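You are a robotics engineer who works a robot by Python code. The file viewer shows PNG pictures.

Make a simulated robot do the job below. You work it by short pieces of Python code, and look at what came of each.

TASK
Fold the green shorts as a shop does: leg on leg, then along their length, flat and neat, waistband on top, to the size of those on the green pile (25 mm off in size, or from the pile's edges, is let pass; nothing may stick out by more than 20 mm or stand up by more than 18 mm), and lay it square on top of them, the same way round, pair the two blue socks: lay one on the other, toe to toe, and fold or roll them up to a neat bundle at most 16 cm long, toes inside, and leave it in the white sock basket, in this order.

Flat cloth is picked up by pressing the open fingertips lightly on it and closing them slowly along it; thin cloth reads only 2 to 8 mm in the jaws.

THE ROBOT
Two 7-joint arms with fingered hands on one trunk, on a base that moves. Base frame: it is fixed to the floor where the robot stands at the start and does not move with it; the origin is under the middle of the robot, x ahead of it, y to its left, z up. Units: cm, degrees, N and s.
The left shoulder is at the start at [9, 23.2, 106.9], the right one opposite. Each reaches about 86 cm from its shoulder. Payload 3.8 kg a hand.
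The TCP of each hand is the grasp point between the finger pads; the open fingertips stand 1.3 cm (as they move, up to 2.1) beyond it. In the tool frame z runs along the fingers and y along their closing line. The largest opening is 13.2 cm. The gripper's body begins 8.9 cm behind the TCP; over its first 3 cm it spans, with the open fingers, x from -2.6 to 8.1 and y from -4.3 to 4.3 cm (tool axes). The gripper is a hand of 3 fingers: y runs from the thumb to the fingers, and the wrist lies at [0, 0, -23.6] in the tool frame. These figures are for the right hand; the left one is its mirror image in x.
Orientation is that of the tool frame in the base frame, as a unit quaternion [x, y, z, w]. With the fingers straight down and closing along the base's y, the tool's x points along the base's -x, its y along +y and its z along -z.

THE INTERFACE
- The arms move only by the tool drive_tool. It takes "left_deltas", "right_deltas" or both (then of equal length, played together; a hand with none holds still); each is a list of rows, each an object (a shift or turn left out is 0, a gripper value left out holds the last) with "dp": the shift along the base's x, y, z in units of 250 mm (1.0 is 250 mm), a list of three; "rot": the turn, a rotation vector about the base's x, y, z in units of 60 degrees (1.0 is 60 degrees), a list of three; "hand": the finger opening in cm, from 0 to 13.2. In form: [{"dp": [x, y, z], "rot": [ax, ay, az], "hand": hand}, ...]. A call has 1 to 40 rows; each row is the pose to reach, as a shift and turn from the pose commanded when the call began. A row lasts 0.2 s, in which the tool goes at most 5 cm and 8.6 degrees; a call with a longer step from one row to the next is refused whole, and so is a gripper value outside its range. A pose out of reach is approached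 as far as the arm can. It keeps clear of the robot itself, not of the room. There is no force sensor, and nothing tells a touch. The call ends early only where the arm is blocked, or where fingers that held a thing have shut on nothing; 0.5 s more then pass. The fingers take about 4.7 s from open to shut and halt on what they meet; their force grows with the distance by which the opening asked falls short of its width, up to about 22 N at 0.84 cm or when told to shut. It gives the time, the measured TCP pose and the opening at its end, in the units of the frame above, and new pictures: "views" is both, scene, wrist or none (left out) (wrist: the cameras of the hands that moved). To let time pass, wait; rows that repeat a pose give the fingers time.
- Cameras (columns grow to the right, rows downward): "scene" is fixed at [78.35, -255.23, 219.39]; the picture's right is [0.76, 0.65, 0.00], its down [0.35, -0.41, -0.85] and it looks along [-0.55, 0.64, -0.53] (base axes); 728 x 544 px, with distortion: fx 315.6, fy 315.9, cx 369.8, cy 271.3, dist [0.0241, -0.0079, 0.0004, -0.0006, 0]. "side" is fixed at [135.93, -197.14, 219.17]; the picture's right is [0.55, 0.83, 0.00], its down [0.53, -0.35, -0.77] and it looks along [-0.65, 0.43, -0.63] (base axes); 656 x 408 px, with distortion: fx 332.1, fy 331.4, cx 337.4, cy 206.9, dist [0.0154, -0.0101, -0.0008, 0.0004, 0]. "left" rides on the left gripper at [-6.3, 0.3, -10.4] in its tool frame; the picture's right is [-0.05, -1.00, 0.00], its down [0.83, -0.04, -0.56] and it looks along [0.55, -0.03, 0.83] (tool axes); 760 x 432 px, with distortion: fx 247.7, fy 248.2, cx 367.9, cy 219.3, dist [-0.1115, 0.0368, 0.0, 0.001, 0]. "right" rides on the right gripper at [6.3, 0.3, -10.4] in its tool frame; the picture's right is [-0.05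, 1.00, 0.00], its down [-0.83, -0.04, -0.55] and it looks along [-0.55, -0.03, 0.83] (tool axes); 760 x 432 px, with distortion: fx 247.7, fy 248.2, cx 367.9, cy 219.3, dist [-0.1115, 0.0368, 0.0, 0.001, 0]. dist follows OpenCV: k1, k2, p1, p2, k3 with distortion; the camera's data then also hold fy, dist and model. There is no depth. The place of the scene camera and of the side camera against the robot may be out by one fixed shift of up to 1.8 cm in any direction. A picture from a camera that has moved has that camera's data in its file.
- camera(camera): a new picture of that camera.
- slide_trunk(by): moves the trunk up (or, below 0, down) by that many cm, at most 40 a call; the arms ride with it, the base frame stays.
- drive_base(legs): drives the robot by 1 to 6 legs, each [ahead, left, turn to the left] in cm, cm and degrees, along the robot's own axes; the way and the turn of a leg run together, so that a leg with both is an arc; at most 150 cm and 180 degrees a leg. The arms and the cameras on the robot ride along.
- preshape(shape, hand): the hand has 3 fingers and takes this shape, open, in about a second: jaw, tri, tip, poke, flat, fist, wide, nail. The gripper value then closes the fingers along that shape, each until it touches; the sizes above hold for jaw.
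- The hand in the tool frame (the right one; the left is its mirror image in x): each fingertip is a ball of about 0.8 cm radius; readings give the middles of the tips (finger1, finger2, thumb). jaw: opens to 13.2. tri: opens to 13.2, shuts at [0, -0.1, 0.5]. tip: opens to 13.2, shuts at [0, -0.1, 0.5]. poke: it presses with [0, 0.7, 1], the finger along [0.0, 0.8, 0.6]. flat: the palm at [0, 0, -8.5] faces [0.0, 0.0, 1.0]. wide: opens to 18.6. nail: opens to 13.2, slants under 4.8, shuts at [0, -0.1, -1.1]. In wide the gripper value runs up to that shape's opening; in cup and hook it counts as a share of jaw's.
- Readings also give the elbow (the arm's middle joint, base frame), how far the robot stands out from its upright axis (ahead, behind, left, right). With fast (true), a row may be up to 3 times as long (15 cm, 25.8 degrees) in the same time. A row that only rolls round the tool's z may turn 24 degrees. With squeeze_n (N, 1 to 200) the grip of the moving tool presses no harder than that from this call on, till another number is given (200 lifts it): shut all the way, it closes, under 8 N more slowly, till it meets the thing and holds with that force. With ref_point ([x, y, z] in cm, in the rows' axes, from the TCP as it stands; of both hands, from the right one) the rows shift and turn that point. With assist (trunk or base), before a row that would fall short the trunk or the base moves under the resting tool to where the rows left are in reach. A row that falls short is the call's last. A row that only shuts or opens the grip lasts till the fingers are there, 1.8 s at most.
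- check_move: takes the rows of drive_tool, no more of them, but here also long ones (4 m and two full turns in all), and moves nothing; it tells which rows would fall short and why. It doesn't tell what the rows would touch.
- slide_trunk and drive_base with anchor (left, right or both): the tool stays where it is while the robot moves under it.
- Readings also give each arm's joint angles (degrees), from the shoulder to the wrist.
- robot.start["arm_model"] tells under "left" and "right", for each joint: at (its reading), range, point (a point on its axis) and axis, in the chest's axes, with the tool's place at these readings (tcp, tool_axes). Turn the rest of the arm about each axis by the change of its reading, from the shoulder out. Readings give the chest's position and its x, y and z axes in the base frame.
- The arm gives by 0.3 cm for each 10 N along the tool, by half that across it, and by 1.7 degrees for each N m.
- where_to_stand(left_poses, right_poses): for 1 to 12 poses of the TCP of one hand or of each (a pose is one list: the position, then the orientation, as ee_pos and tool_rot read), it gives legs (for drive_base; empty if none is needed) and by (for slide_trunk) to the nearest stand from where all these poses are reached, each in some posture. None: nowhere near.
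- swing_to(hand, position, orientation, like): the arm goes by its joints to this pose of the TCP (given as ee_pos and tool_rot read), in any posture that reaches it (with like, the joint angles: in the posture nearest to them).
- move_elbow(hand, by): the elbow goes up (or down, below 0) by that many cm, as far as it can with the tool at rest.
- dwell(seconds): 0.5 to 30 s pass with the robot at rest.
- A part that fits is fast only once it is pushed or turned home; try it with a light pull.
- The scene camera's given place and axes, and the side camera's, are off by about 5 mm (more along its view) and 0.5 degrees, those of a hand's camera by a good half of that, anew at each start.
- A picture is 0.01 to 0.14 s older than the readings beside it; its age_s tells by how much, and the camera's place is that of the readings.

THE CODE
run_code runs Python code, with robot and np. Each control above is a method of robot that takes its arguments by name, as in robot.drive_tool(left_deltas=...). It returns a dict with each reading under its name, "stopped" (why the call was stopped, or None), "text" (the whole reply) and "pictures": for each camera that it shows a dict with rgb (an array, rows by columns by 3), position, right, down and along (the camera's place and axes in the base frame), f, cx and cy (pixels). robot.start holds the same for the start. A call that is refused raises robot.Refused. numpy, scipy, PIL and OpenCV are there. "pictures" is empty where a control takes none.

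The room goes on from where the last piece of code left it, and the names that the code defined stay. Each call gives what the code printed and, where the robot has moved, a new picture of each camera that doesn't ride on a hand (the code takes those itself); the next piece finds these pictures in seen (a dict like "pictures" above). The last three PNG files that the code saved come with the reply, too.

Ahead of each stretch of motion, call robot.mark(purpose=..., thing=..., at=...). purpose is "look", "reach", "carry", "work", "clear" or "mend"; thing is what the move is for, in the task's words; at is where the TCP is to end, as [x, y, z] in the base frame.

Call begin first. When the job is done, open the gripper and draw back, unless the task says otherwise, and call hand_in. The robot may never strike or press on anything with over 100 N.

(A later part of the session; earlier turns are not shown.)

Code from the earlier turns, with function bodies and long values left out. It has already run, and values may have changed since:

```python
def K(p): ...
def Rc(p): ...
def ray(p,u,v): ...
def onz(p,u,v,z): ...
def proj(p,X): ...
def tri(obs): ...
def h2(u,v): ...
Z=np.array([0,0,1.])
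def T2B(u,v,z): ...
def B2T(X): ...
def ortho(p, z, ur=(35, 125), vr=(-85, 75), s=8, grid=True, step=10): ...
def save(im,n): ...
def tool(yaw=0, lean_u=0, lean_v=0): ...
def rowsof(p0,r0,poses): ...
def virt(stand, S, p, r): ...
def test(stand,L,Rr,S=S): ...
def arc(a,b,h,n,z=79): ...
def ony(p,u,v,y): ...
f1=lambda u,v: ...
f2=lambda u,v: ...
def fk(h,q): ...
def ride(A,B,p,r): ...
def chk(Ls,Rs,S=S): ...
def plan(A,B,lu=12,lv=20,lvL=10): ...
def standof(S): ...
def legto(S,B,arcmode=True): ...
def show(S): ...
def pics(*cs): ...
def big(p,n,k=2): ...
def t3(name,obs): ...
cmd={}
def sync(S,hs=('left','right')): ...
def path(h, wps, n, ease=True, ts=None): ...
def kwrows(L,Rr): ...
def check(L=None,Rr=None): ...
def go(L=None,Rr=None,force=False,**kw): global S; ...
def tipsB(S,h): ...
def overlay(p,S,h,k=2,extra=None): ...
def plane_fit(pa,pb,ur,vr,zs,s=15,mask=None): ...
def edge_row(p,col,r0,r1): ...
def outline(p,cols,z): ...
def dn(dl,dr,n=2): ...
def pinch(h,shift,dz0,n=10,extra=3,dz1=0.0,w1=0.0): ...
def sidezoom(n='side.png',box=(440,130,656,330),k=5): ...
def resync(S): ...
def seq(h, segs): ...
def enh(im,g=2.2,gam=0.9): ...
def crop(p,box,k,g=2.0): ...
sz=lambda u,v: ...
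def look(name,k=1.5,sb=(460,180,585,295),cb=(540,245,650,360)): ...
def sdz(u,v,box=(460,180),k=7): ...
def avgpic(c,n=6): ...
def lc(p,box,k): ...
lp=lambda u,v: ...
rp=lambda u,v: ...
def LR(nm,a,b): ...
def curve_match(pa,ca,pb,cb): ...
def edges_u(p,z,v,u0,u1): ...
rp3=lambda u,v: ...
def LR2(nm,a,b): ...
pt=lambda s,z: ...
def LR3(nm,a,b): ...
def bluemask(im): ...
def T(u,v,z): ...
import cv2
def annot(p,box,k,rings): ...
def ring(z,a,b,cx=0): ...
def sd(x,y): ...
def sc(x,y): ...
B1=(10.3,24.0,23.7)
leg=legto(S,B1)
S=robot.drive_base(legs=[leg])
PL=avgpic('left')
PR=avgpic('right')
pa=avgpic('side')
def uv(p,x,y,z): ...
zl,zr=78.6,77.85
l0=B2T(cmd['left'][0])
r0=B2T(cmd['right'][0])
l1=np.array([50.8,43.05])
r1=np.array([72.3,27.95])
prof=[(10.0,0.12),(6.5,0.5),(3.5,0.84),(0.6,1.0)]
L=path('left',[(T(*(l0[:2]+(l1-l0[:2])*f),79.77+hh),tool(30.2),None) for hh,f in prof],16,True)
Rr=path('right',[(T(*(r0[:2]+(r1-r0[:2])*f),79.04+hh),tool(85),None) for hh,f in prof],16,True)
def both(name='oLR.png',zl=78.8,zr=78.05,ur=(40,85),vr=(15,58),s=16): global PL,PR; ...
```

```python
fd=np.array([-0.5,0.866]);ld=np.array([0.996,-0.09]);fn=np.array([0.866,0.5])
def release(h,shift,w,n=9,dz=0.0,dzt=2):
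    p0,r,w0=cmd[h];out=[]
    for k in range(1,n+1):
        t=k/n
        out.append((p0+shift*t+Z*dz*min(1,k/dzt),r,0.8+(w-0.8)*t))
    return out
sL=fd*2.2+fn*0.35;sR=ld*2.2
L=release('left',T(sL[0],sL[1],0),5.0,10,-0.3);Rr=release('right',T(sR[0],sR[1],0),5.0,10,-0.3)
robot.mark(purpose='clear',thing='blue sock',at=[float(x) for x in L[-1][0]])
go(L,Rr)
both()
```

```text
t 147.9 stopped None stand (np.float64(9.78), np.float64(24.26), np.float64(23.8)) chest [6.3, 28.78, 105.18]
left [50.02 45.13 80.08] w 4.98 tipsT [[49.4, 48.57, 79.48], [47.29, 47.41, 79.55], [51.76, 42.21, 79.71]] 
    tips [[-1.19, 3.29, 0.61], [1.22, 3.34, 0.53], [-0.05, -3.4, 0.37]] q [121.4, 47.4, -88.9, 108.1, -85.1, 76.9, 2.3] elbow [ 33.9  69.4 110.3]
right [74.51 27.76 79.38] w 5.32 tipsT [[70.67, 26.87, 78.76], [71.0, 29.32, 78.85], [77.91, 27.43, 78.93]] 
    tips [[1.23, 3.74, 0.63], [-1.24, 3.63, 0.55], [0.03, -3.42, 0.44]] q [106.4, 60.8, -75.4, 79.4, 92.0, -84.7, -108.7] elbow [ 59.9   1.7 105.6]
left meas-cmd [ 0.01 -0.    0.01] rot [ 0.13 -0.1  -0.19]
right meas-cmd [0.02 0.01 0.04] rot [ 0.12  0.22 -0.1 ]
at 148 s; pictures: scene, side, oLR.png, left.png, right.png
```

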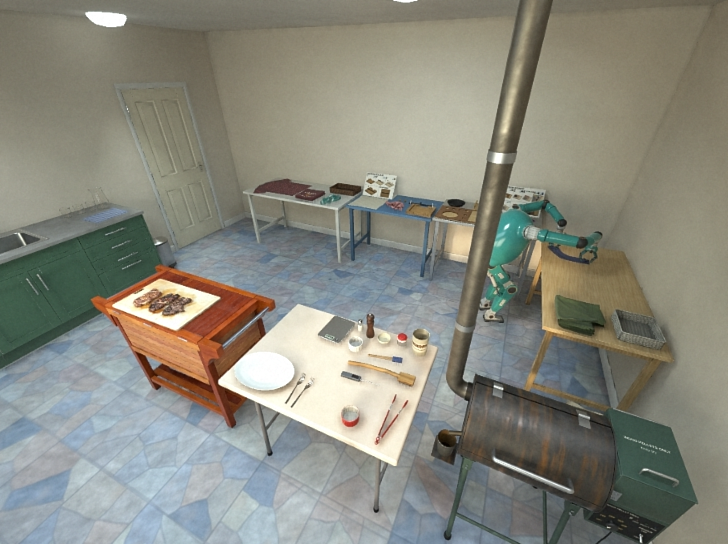

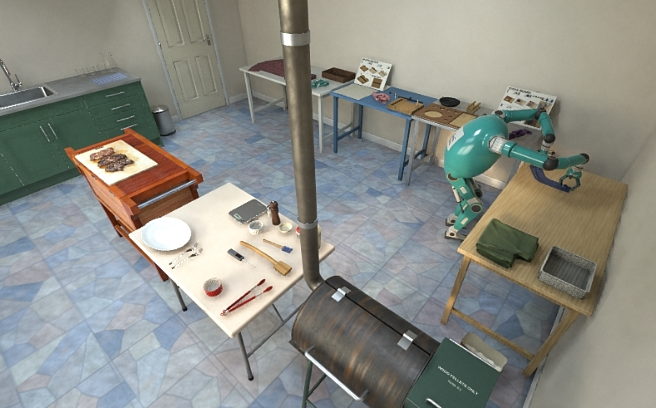

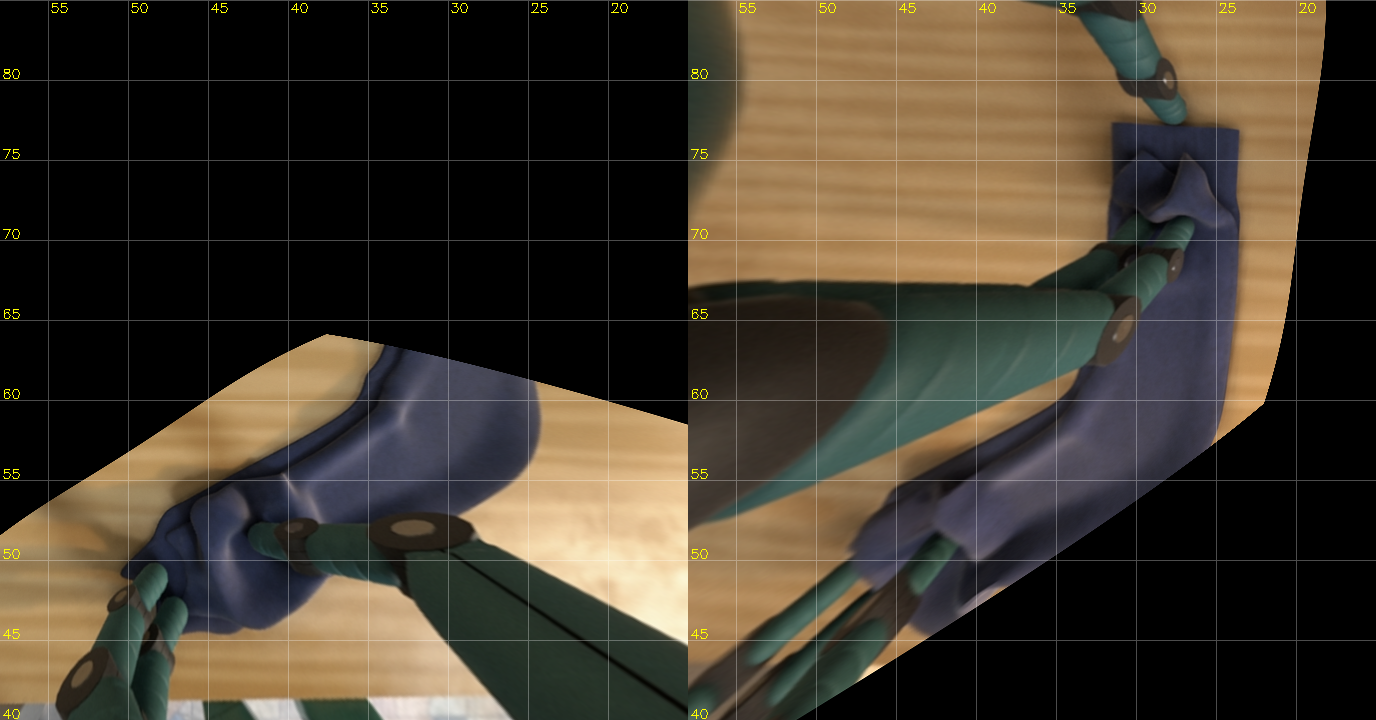

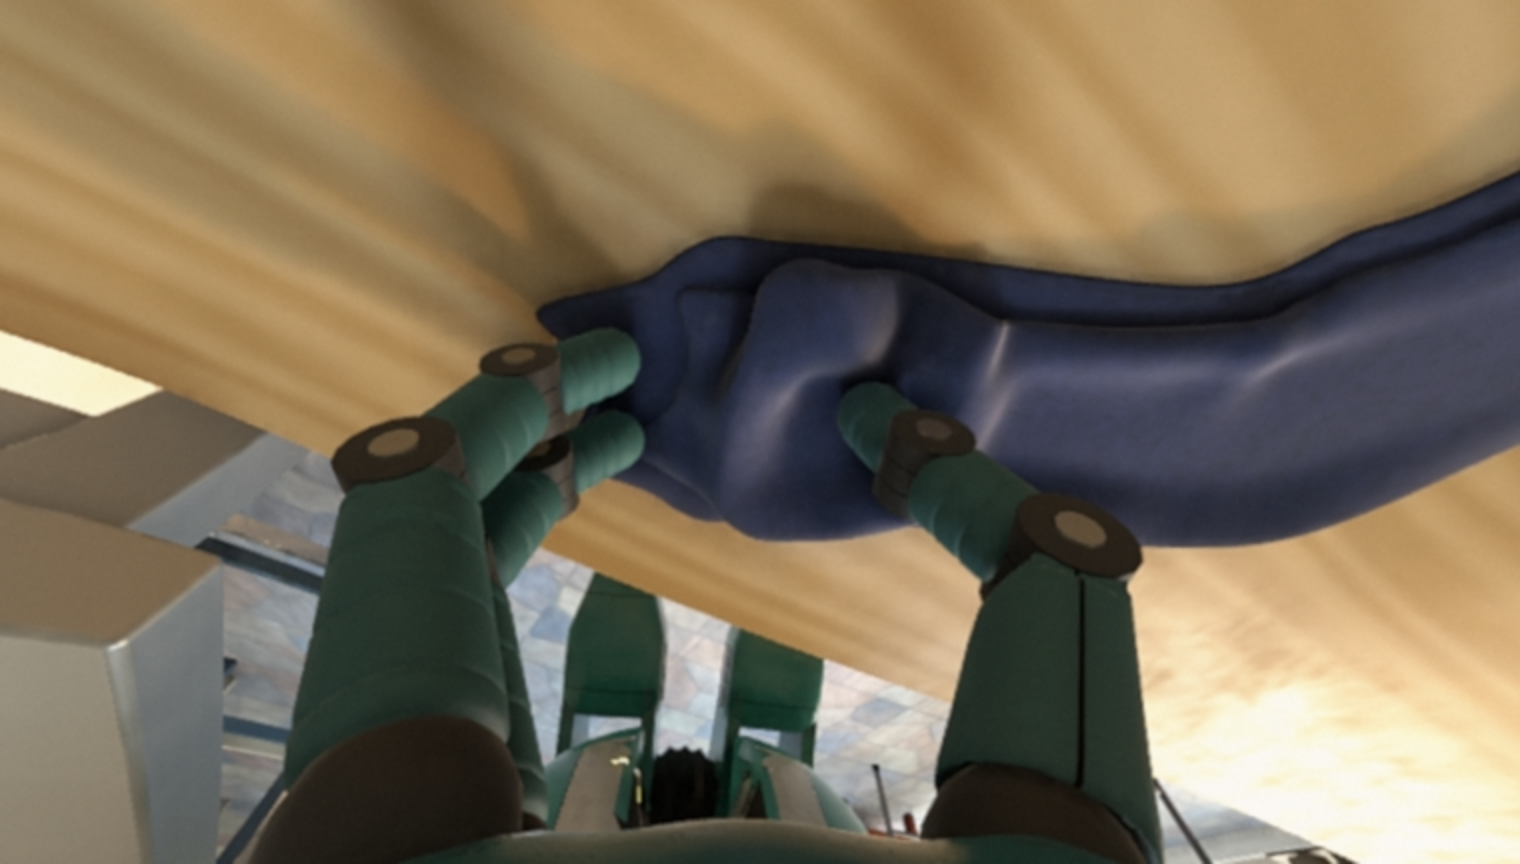

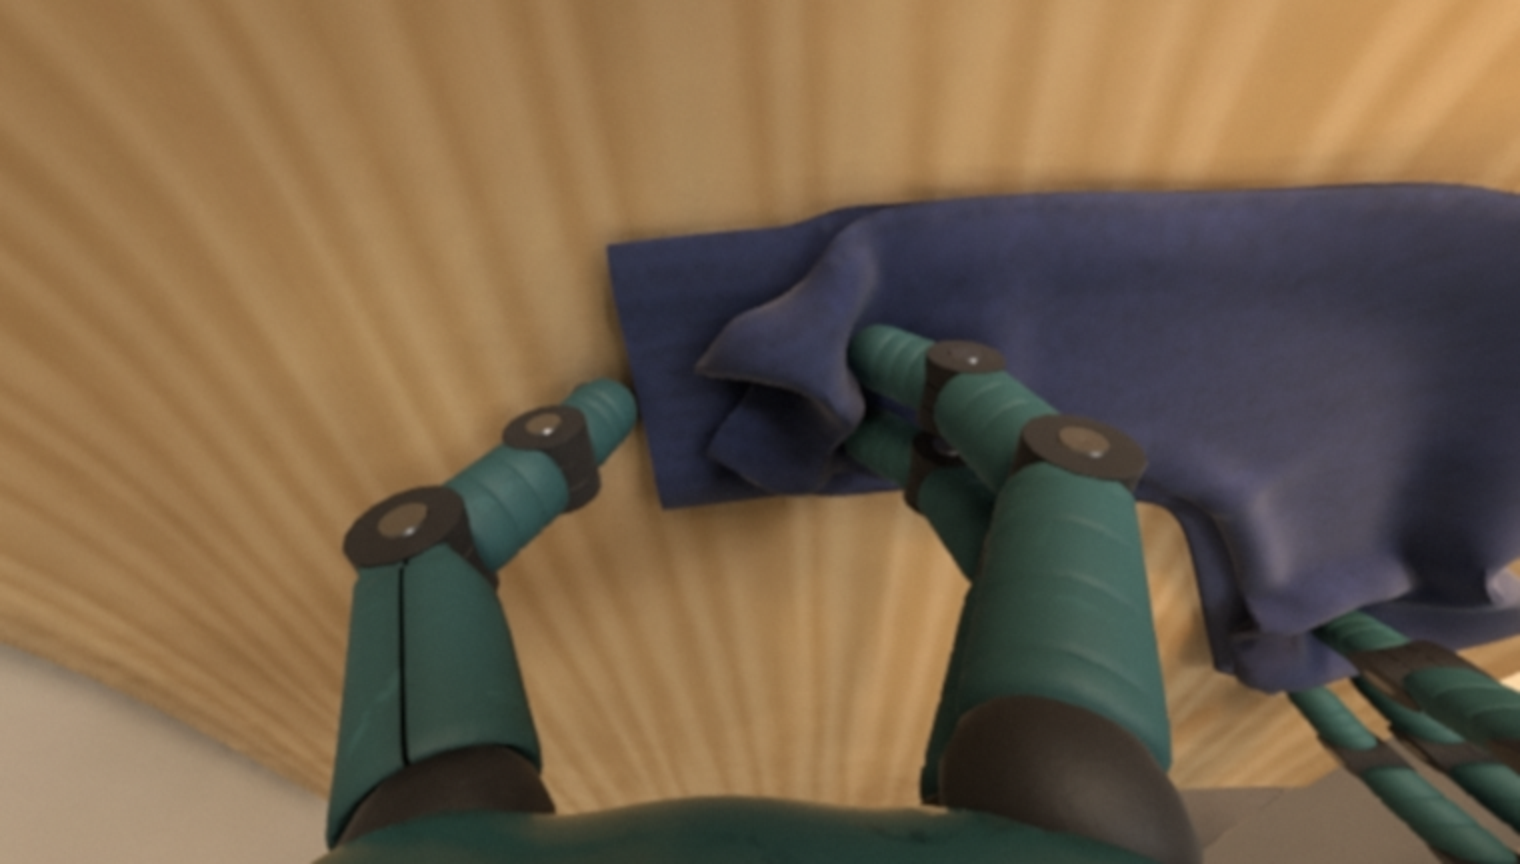

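```python
def zoom(p,box,k,g=2.2):
    im=cv2.resize(np.ascontiguousarray(p['rgb'][box[1]:box[3],box[0]:box[2]]),None,fx=k,fy=k,interpolation=cv2.INTER_CUBIC)
    return np.clip(im.astype(float)*g,0,255).astype(np.uint8)
save(zoom(PL,(250,100,560,290),5,2.3),'zl.png')
save(zoom(PR,(280,85,520,270),6,2.5),'zr.png')
save(zoom(PR,(560,220,760,370),6,2.5),'zr2.png')
```

```text
at 148 s; pictures: zl.png, zr.png, zr2.png
```

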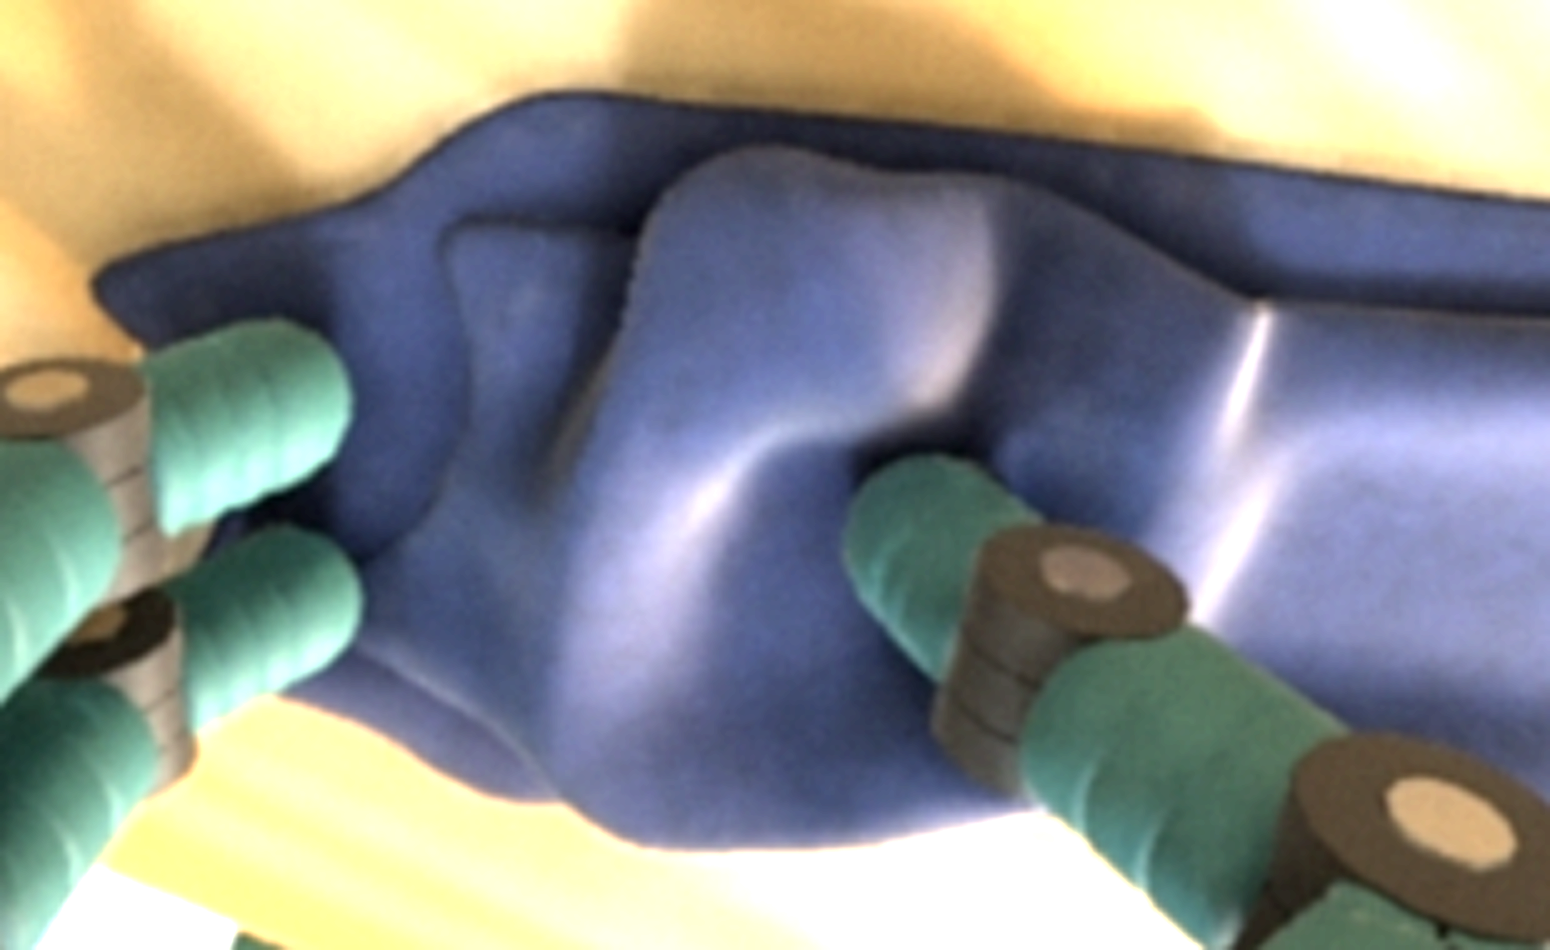

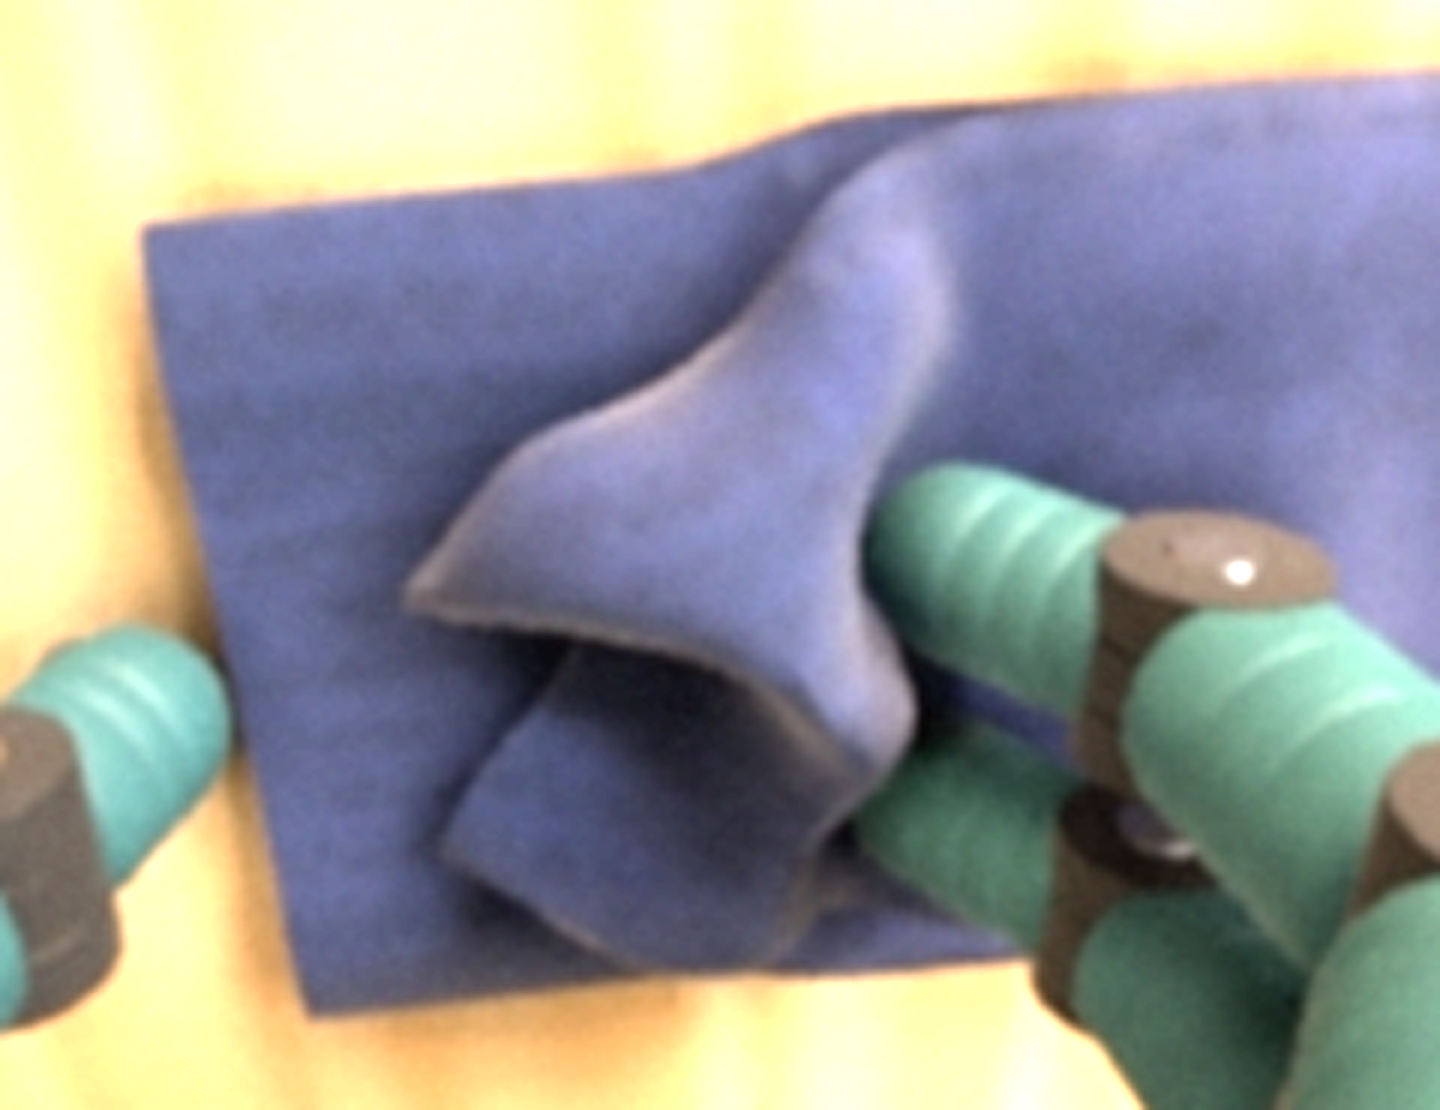

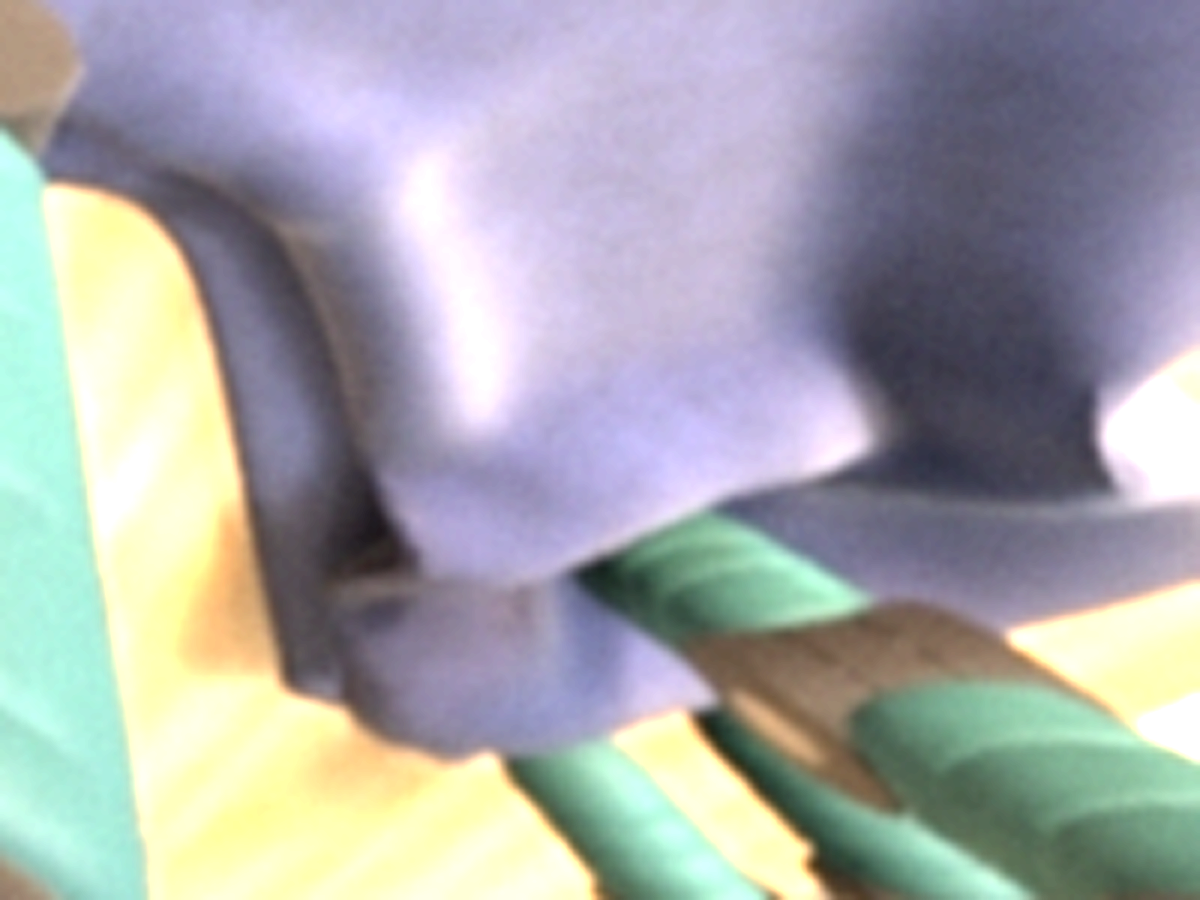

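```python
def zz(p,x,y,k,o,z): return B2T(onz(p,(x+.5)/k-.5+o[0],(y+.5)/k-.5+o[1],z))[:2]
toe=np.array([47.27,49.2])
for n,(x,y,z) in dict(Atip=(95,280,78.5),Ashoulder=(560,92,78.5),Btip_in=(450,230,78.65),Bnotch=(465,430,78.65),Btip_out=(355,600,78.65),base1=(600,350,78.7),base2=(550,620,78.7),crest1=(800,160,80.2),crest2=(700,500,80.2),wr=(1255,370,79.5)).items():
    q=zz(PL,x,y,5,(250,100),z);print(n,q.round(2),'in',round(-(q-toe)@fd,2),'lat',round((q-toe)@fn,2))
for t in np.array([[49.4, 48.57], [47.29, 47.41], [51.76, 42.21]]): print(round(-(t-toe)@fd,2),round((t-toe)@fn,2))
for n,(x,y,z) in dict(Ac1=(147,230,77.75),Ac2=(312,1018,77.75),c2=(445,850,78.0),e=(580,650,78.0),lobe=(650,820,78.7),c1=(410,600,79.0),c1b=(410,600,78.2),ridge=(870,780,80),ridge2=(770,970,79.3)).items():
    print(n,zz(PR,x,y,6,(280,85),z).round(2))
```

```text
Atip [49.03 50.51] in -0.25 lat 2.18
Ashoulder [53.14 47.44] in 4.45 lat 4.2
Btip_in [51.48 47.67] in 3.43 lat 2.87
Bnotch [49.68 46.46] in 3.58 lat 0.71
Btip_out [47.08 46.45] in 2.28 lat -1.54
base1 [51.24 45.75] in 4.97 lat 1.71
base2 [48.11 44.41] in 4.57 lat -1.67
crest1 [54.07 45.63] in 6.49 lat 4.1
crest2 [50.99 44.45] in 5.97 lat 0.84
wr [54.92 40.43] in 11.43 lat 2.24
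1.61 1.53
1.56 -0.88
8.3 0.39
Ac1 [76.93 23.67]
Ac2 [77.42 31.79]
c2 [75.59 29.65]
e [74.04 27.69]
lobe [73.61 29.1 ]
c1 [75.28 26.53]
c1b [75.41 26.91]
ridge [71.88 28.08]
ridge2 [72.68 30.49]
at 148 s; pictures: none, as the robot has not moved
```

```python
cl=toe-fd*6.4+fn*0.35
cr=np.array([71.95,29.1])
l0=B2T(cmd['left'][0]);r0=B2T(cmd['right'][0])
L=seq('left',[([(T(l0[0]+0.1,l0[1]-0.15,81.6),tool(30.2),4.7)],2,False),([(T(cl[0],cl[1],81.7),tool(30.2),2.3)],5,False),([(T(cl[0],cl[1],79.7),tool(30.2),None)],4,True)])
Rr=seq('right',[([(T(r0[0]-0.3,r0[1]+0.1,81.3),tool(85),4.6)],2,False),([(T(cr[0],cr[1],81.9),tool(86),2.1)],5,False),([(T(cr[0],cr[1],78.97),tool(86),None)],4,True)])
robot.mark(purpose='work',thing='blue sock',at=[float(x) for x in L[-1][0]])
go(L,Rr)
both()
```

```text
t 150.5 stopped None stand (np.float64(9.78), np.float64(24.26), np.float64(23.8)) chest [6.29, 28.76, 105.14]
left [50.79 43.75 79.94] w 2.28 tipsT [[50.87, 46.03, 79.46], [48.82, 44.87, 79.48], [51.83, 42.03, 79.59]] 
    tips [[-1.21, 1.93, 0.49], [1.15, 1.95, 0.46], [-0.04, -2.01, 0.34]] q [121.5, 44.7, -88.4, 105.8, -85.2, 77.3, 2.9] elbow [ 35.   68.2 109.9]
right [71.93 29.11 79.29] w 2.05 tipsT [[70.03, 28.04, 78.79], [70.26, 30.5, 78.78], [73.86, 28.95, 78.94]] 
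    tips [[1.21, 1.82, 0.49], [-1.26, 1.77, 0.51], [0.02, -1.93, 0.35]] q [106.9, 60.9, -76.1, 85.2, 91.7, -84.0, -103.8] elbow [ 60.    1.8 105.8]
left meas-cmd [ 0.02 -0.08  0.24] rot [ 0.24 -0.09 -0.19]
right meas-cmd [-0.02  0.01  0.32] rot [ 0.22 -0.12 -0.21]
at 151 s; pictures: scene, side, oLR.png, left.png, right.png
```

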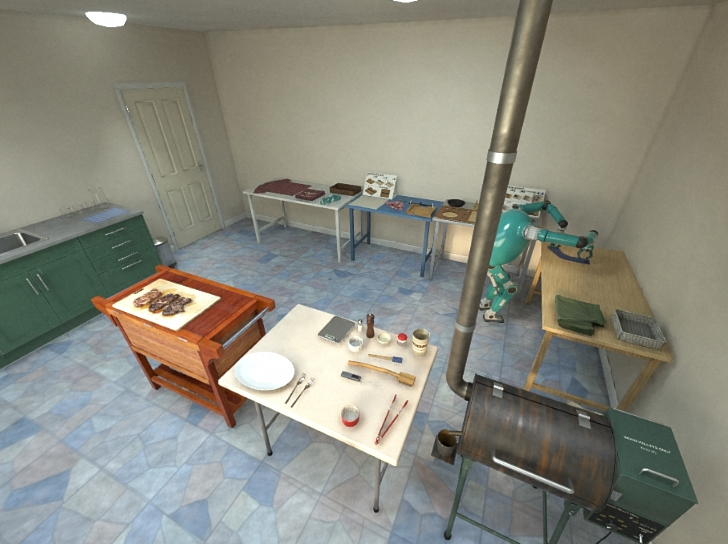

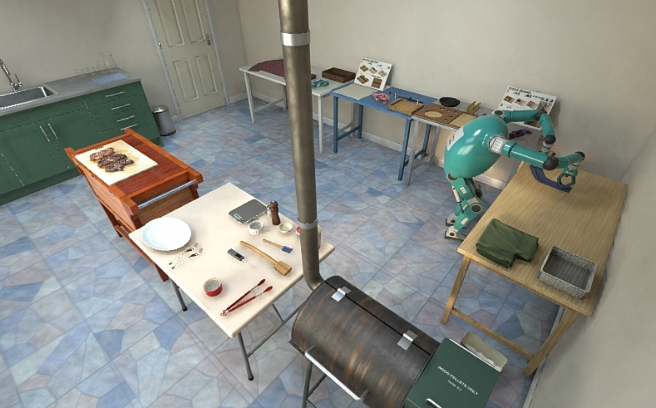

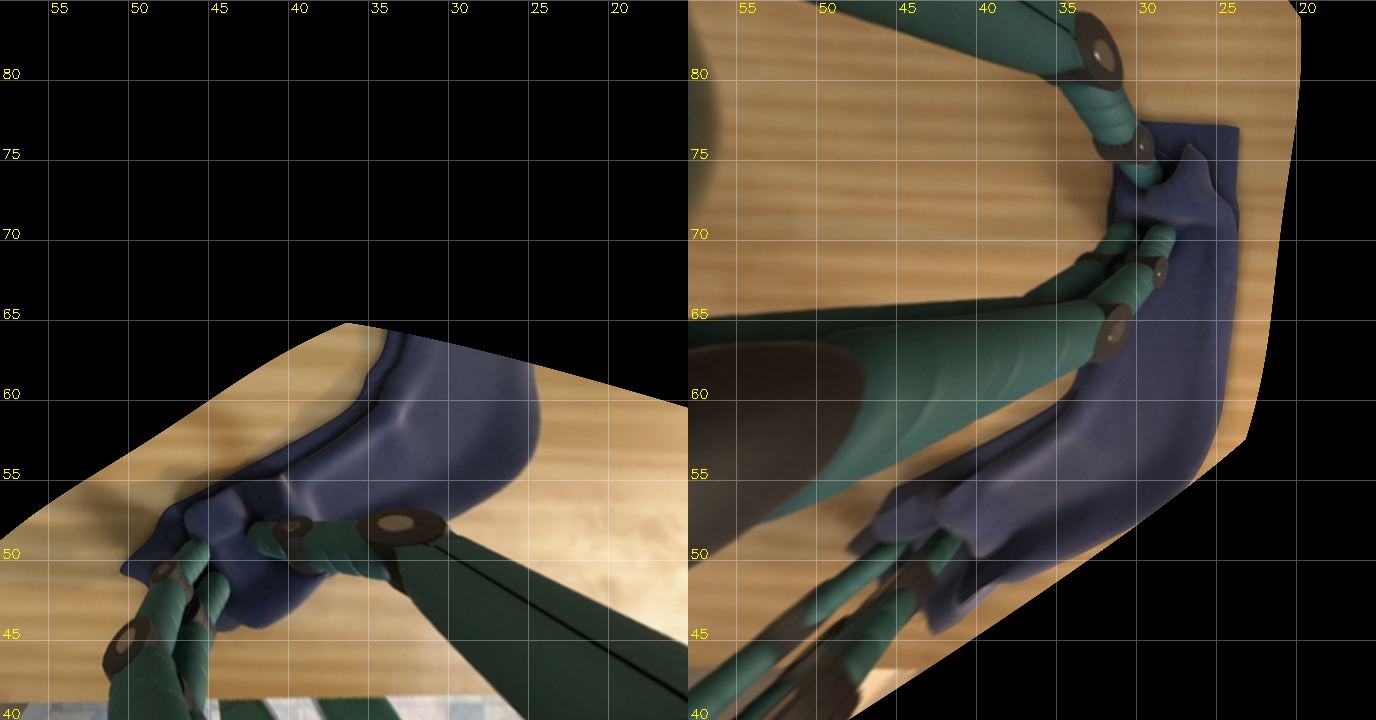

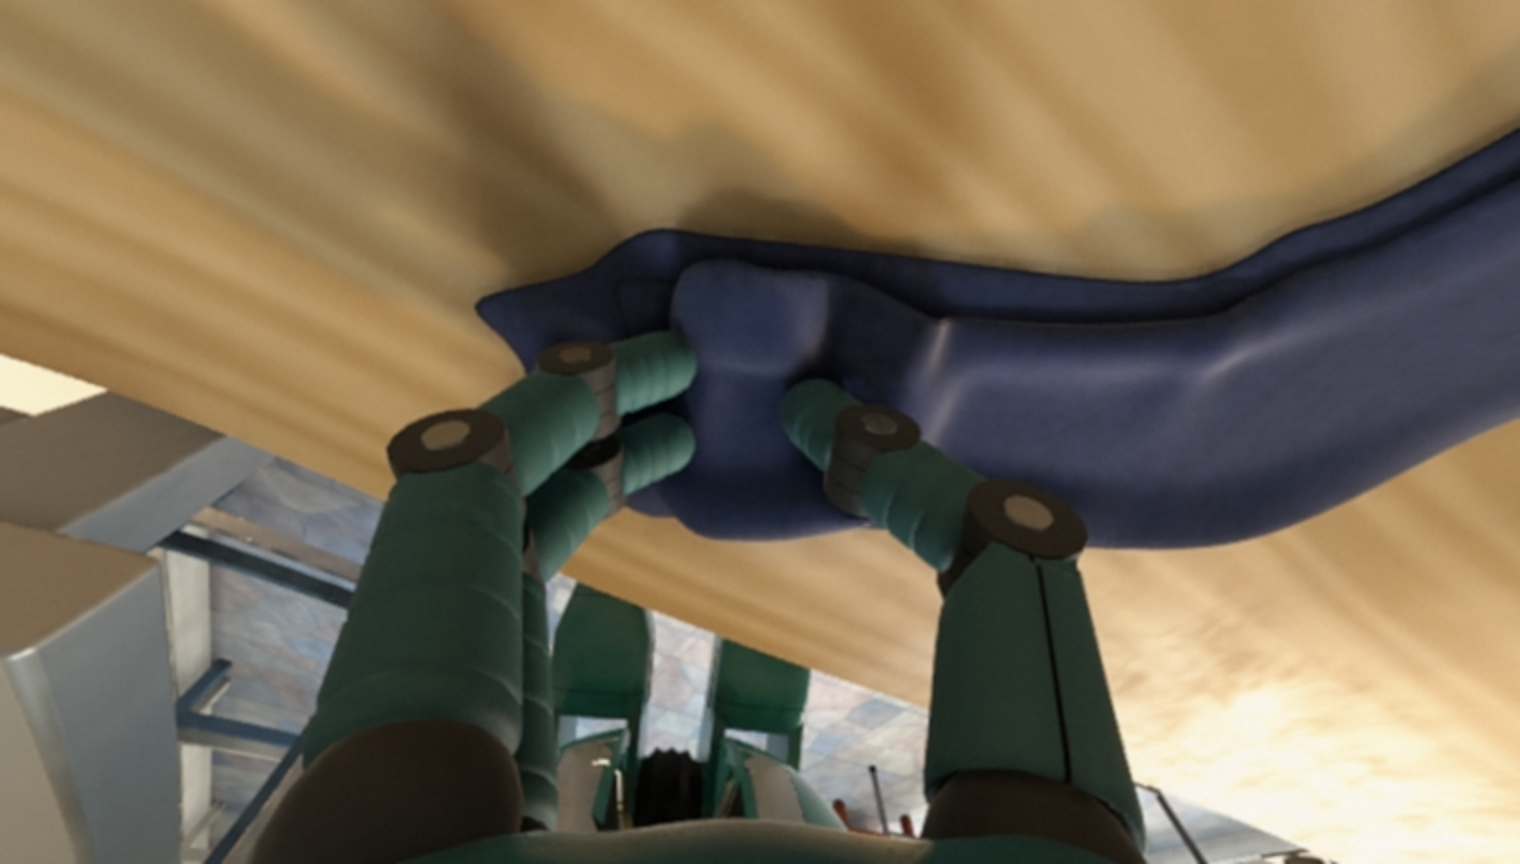

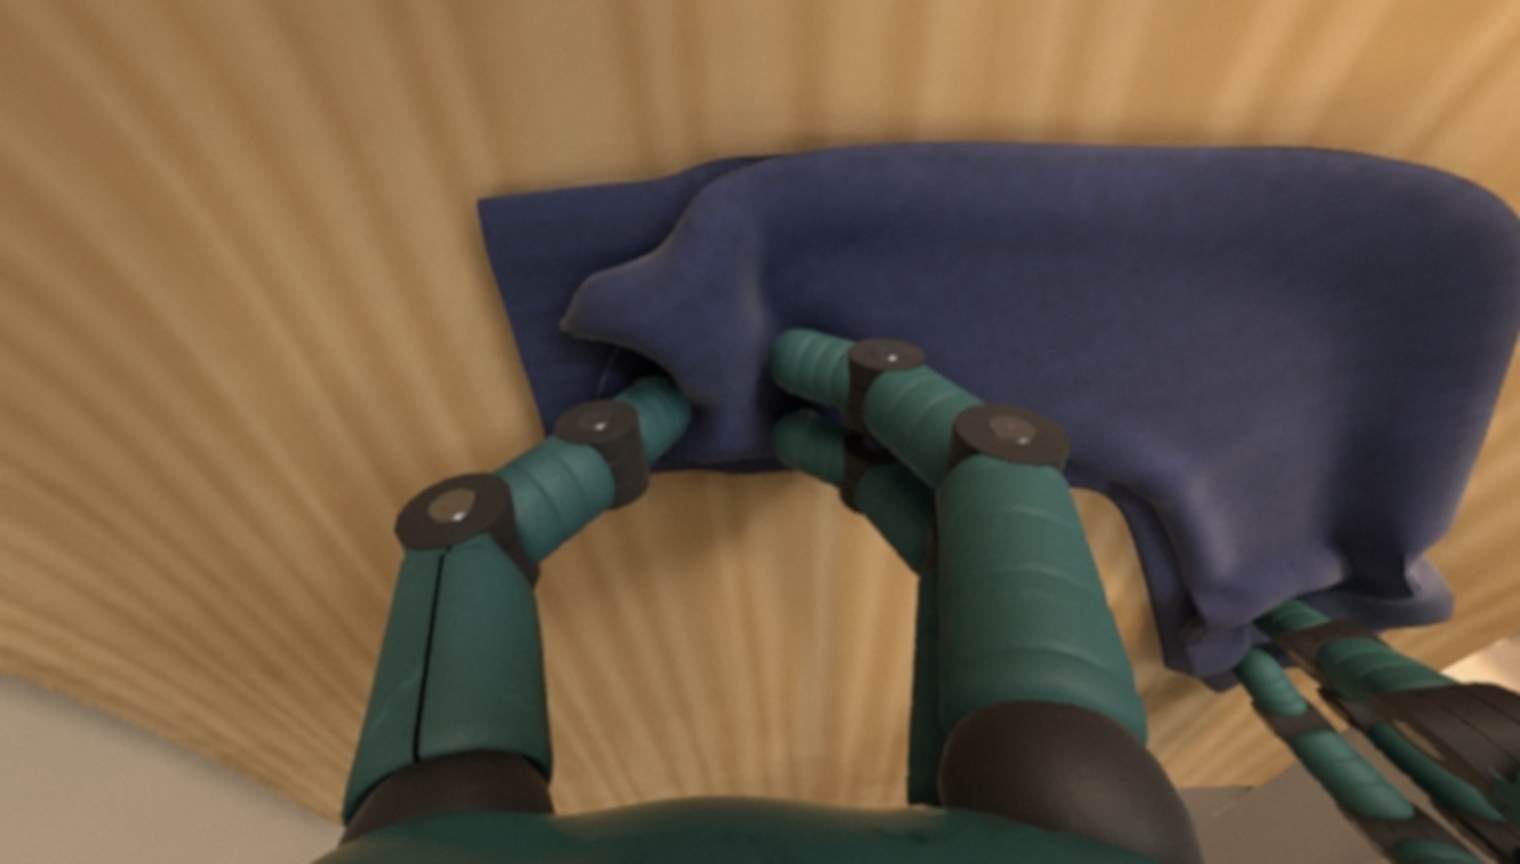

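```python
def spread(h,shift,w1,n=8,dz=0.0):
    p0,r,w0=cmd[h]
    return [(p0+shift*k/n+Z*dz*min(1,k/2),r,w0+(w1-w0)*k/n) for k in range(1,n+1)]
sL=fd*1.5-fn*0.15;sR=ld*2.2
L=spread('left',T(sL[0],sL[1],0),5.2,8,0.03);Rr=spread('right',T(sR[0],sR[1],0),4.9,8,0.08)
go(L,Rr)
both()
```

```text
t 152.6 stopped None stand (np.float64(9.78), np.float64(24.26), np.float64(23.8)) chest [6.32, 28.77, 105.09]
left [49.97 44.95 79.93] w 5.05 tipsT [[49.44, 48.34, 79.49], [47.41, 47.07, 79.41], [51.81, 41.84, 79.62]] 
    tips [[-1.23, 3.2, 0.45], [1.16, 3.12, 0.53], [-0.03, -3.61, 0.3]] q [121.9, 47.2, -89.4, 108.2, -85.0, 76.5, 2.7] elbow [ 34.1  69.2 110.3]
right [74.08 28.92 79.29] w 5.09 tipsT [[70.66, 27.96, 78.89], [70.84, 30.4, 78.75], [77.46, 28.61, 78.92]] 
    tips [[1.21, 3.34, 0.4], [-1.24, 3.34, 0.55], [0.06, -3.39, 0.36]] q [107.1, 59.4, -75.7, 79.1, 92.1, -84.6, -108.5] elbow [ 60.1   2.6 105.5]
left meas-cmd [ 0.08 -0.11  0.2 ] rot [ 0.24 -0.09 -0.19]
right meas-cmd [-0.06  0.02  0.24] rot [ 0.19  0.13 -0.21]
at 153 s; pictures: scene, side, oLR.png, left.png, right.png
```

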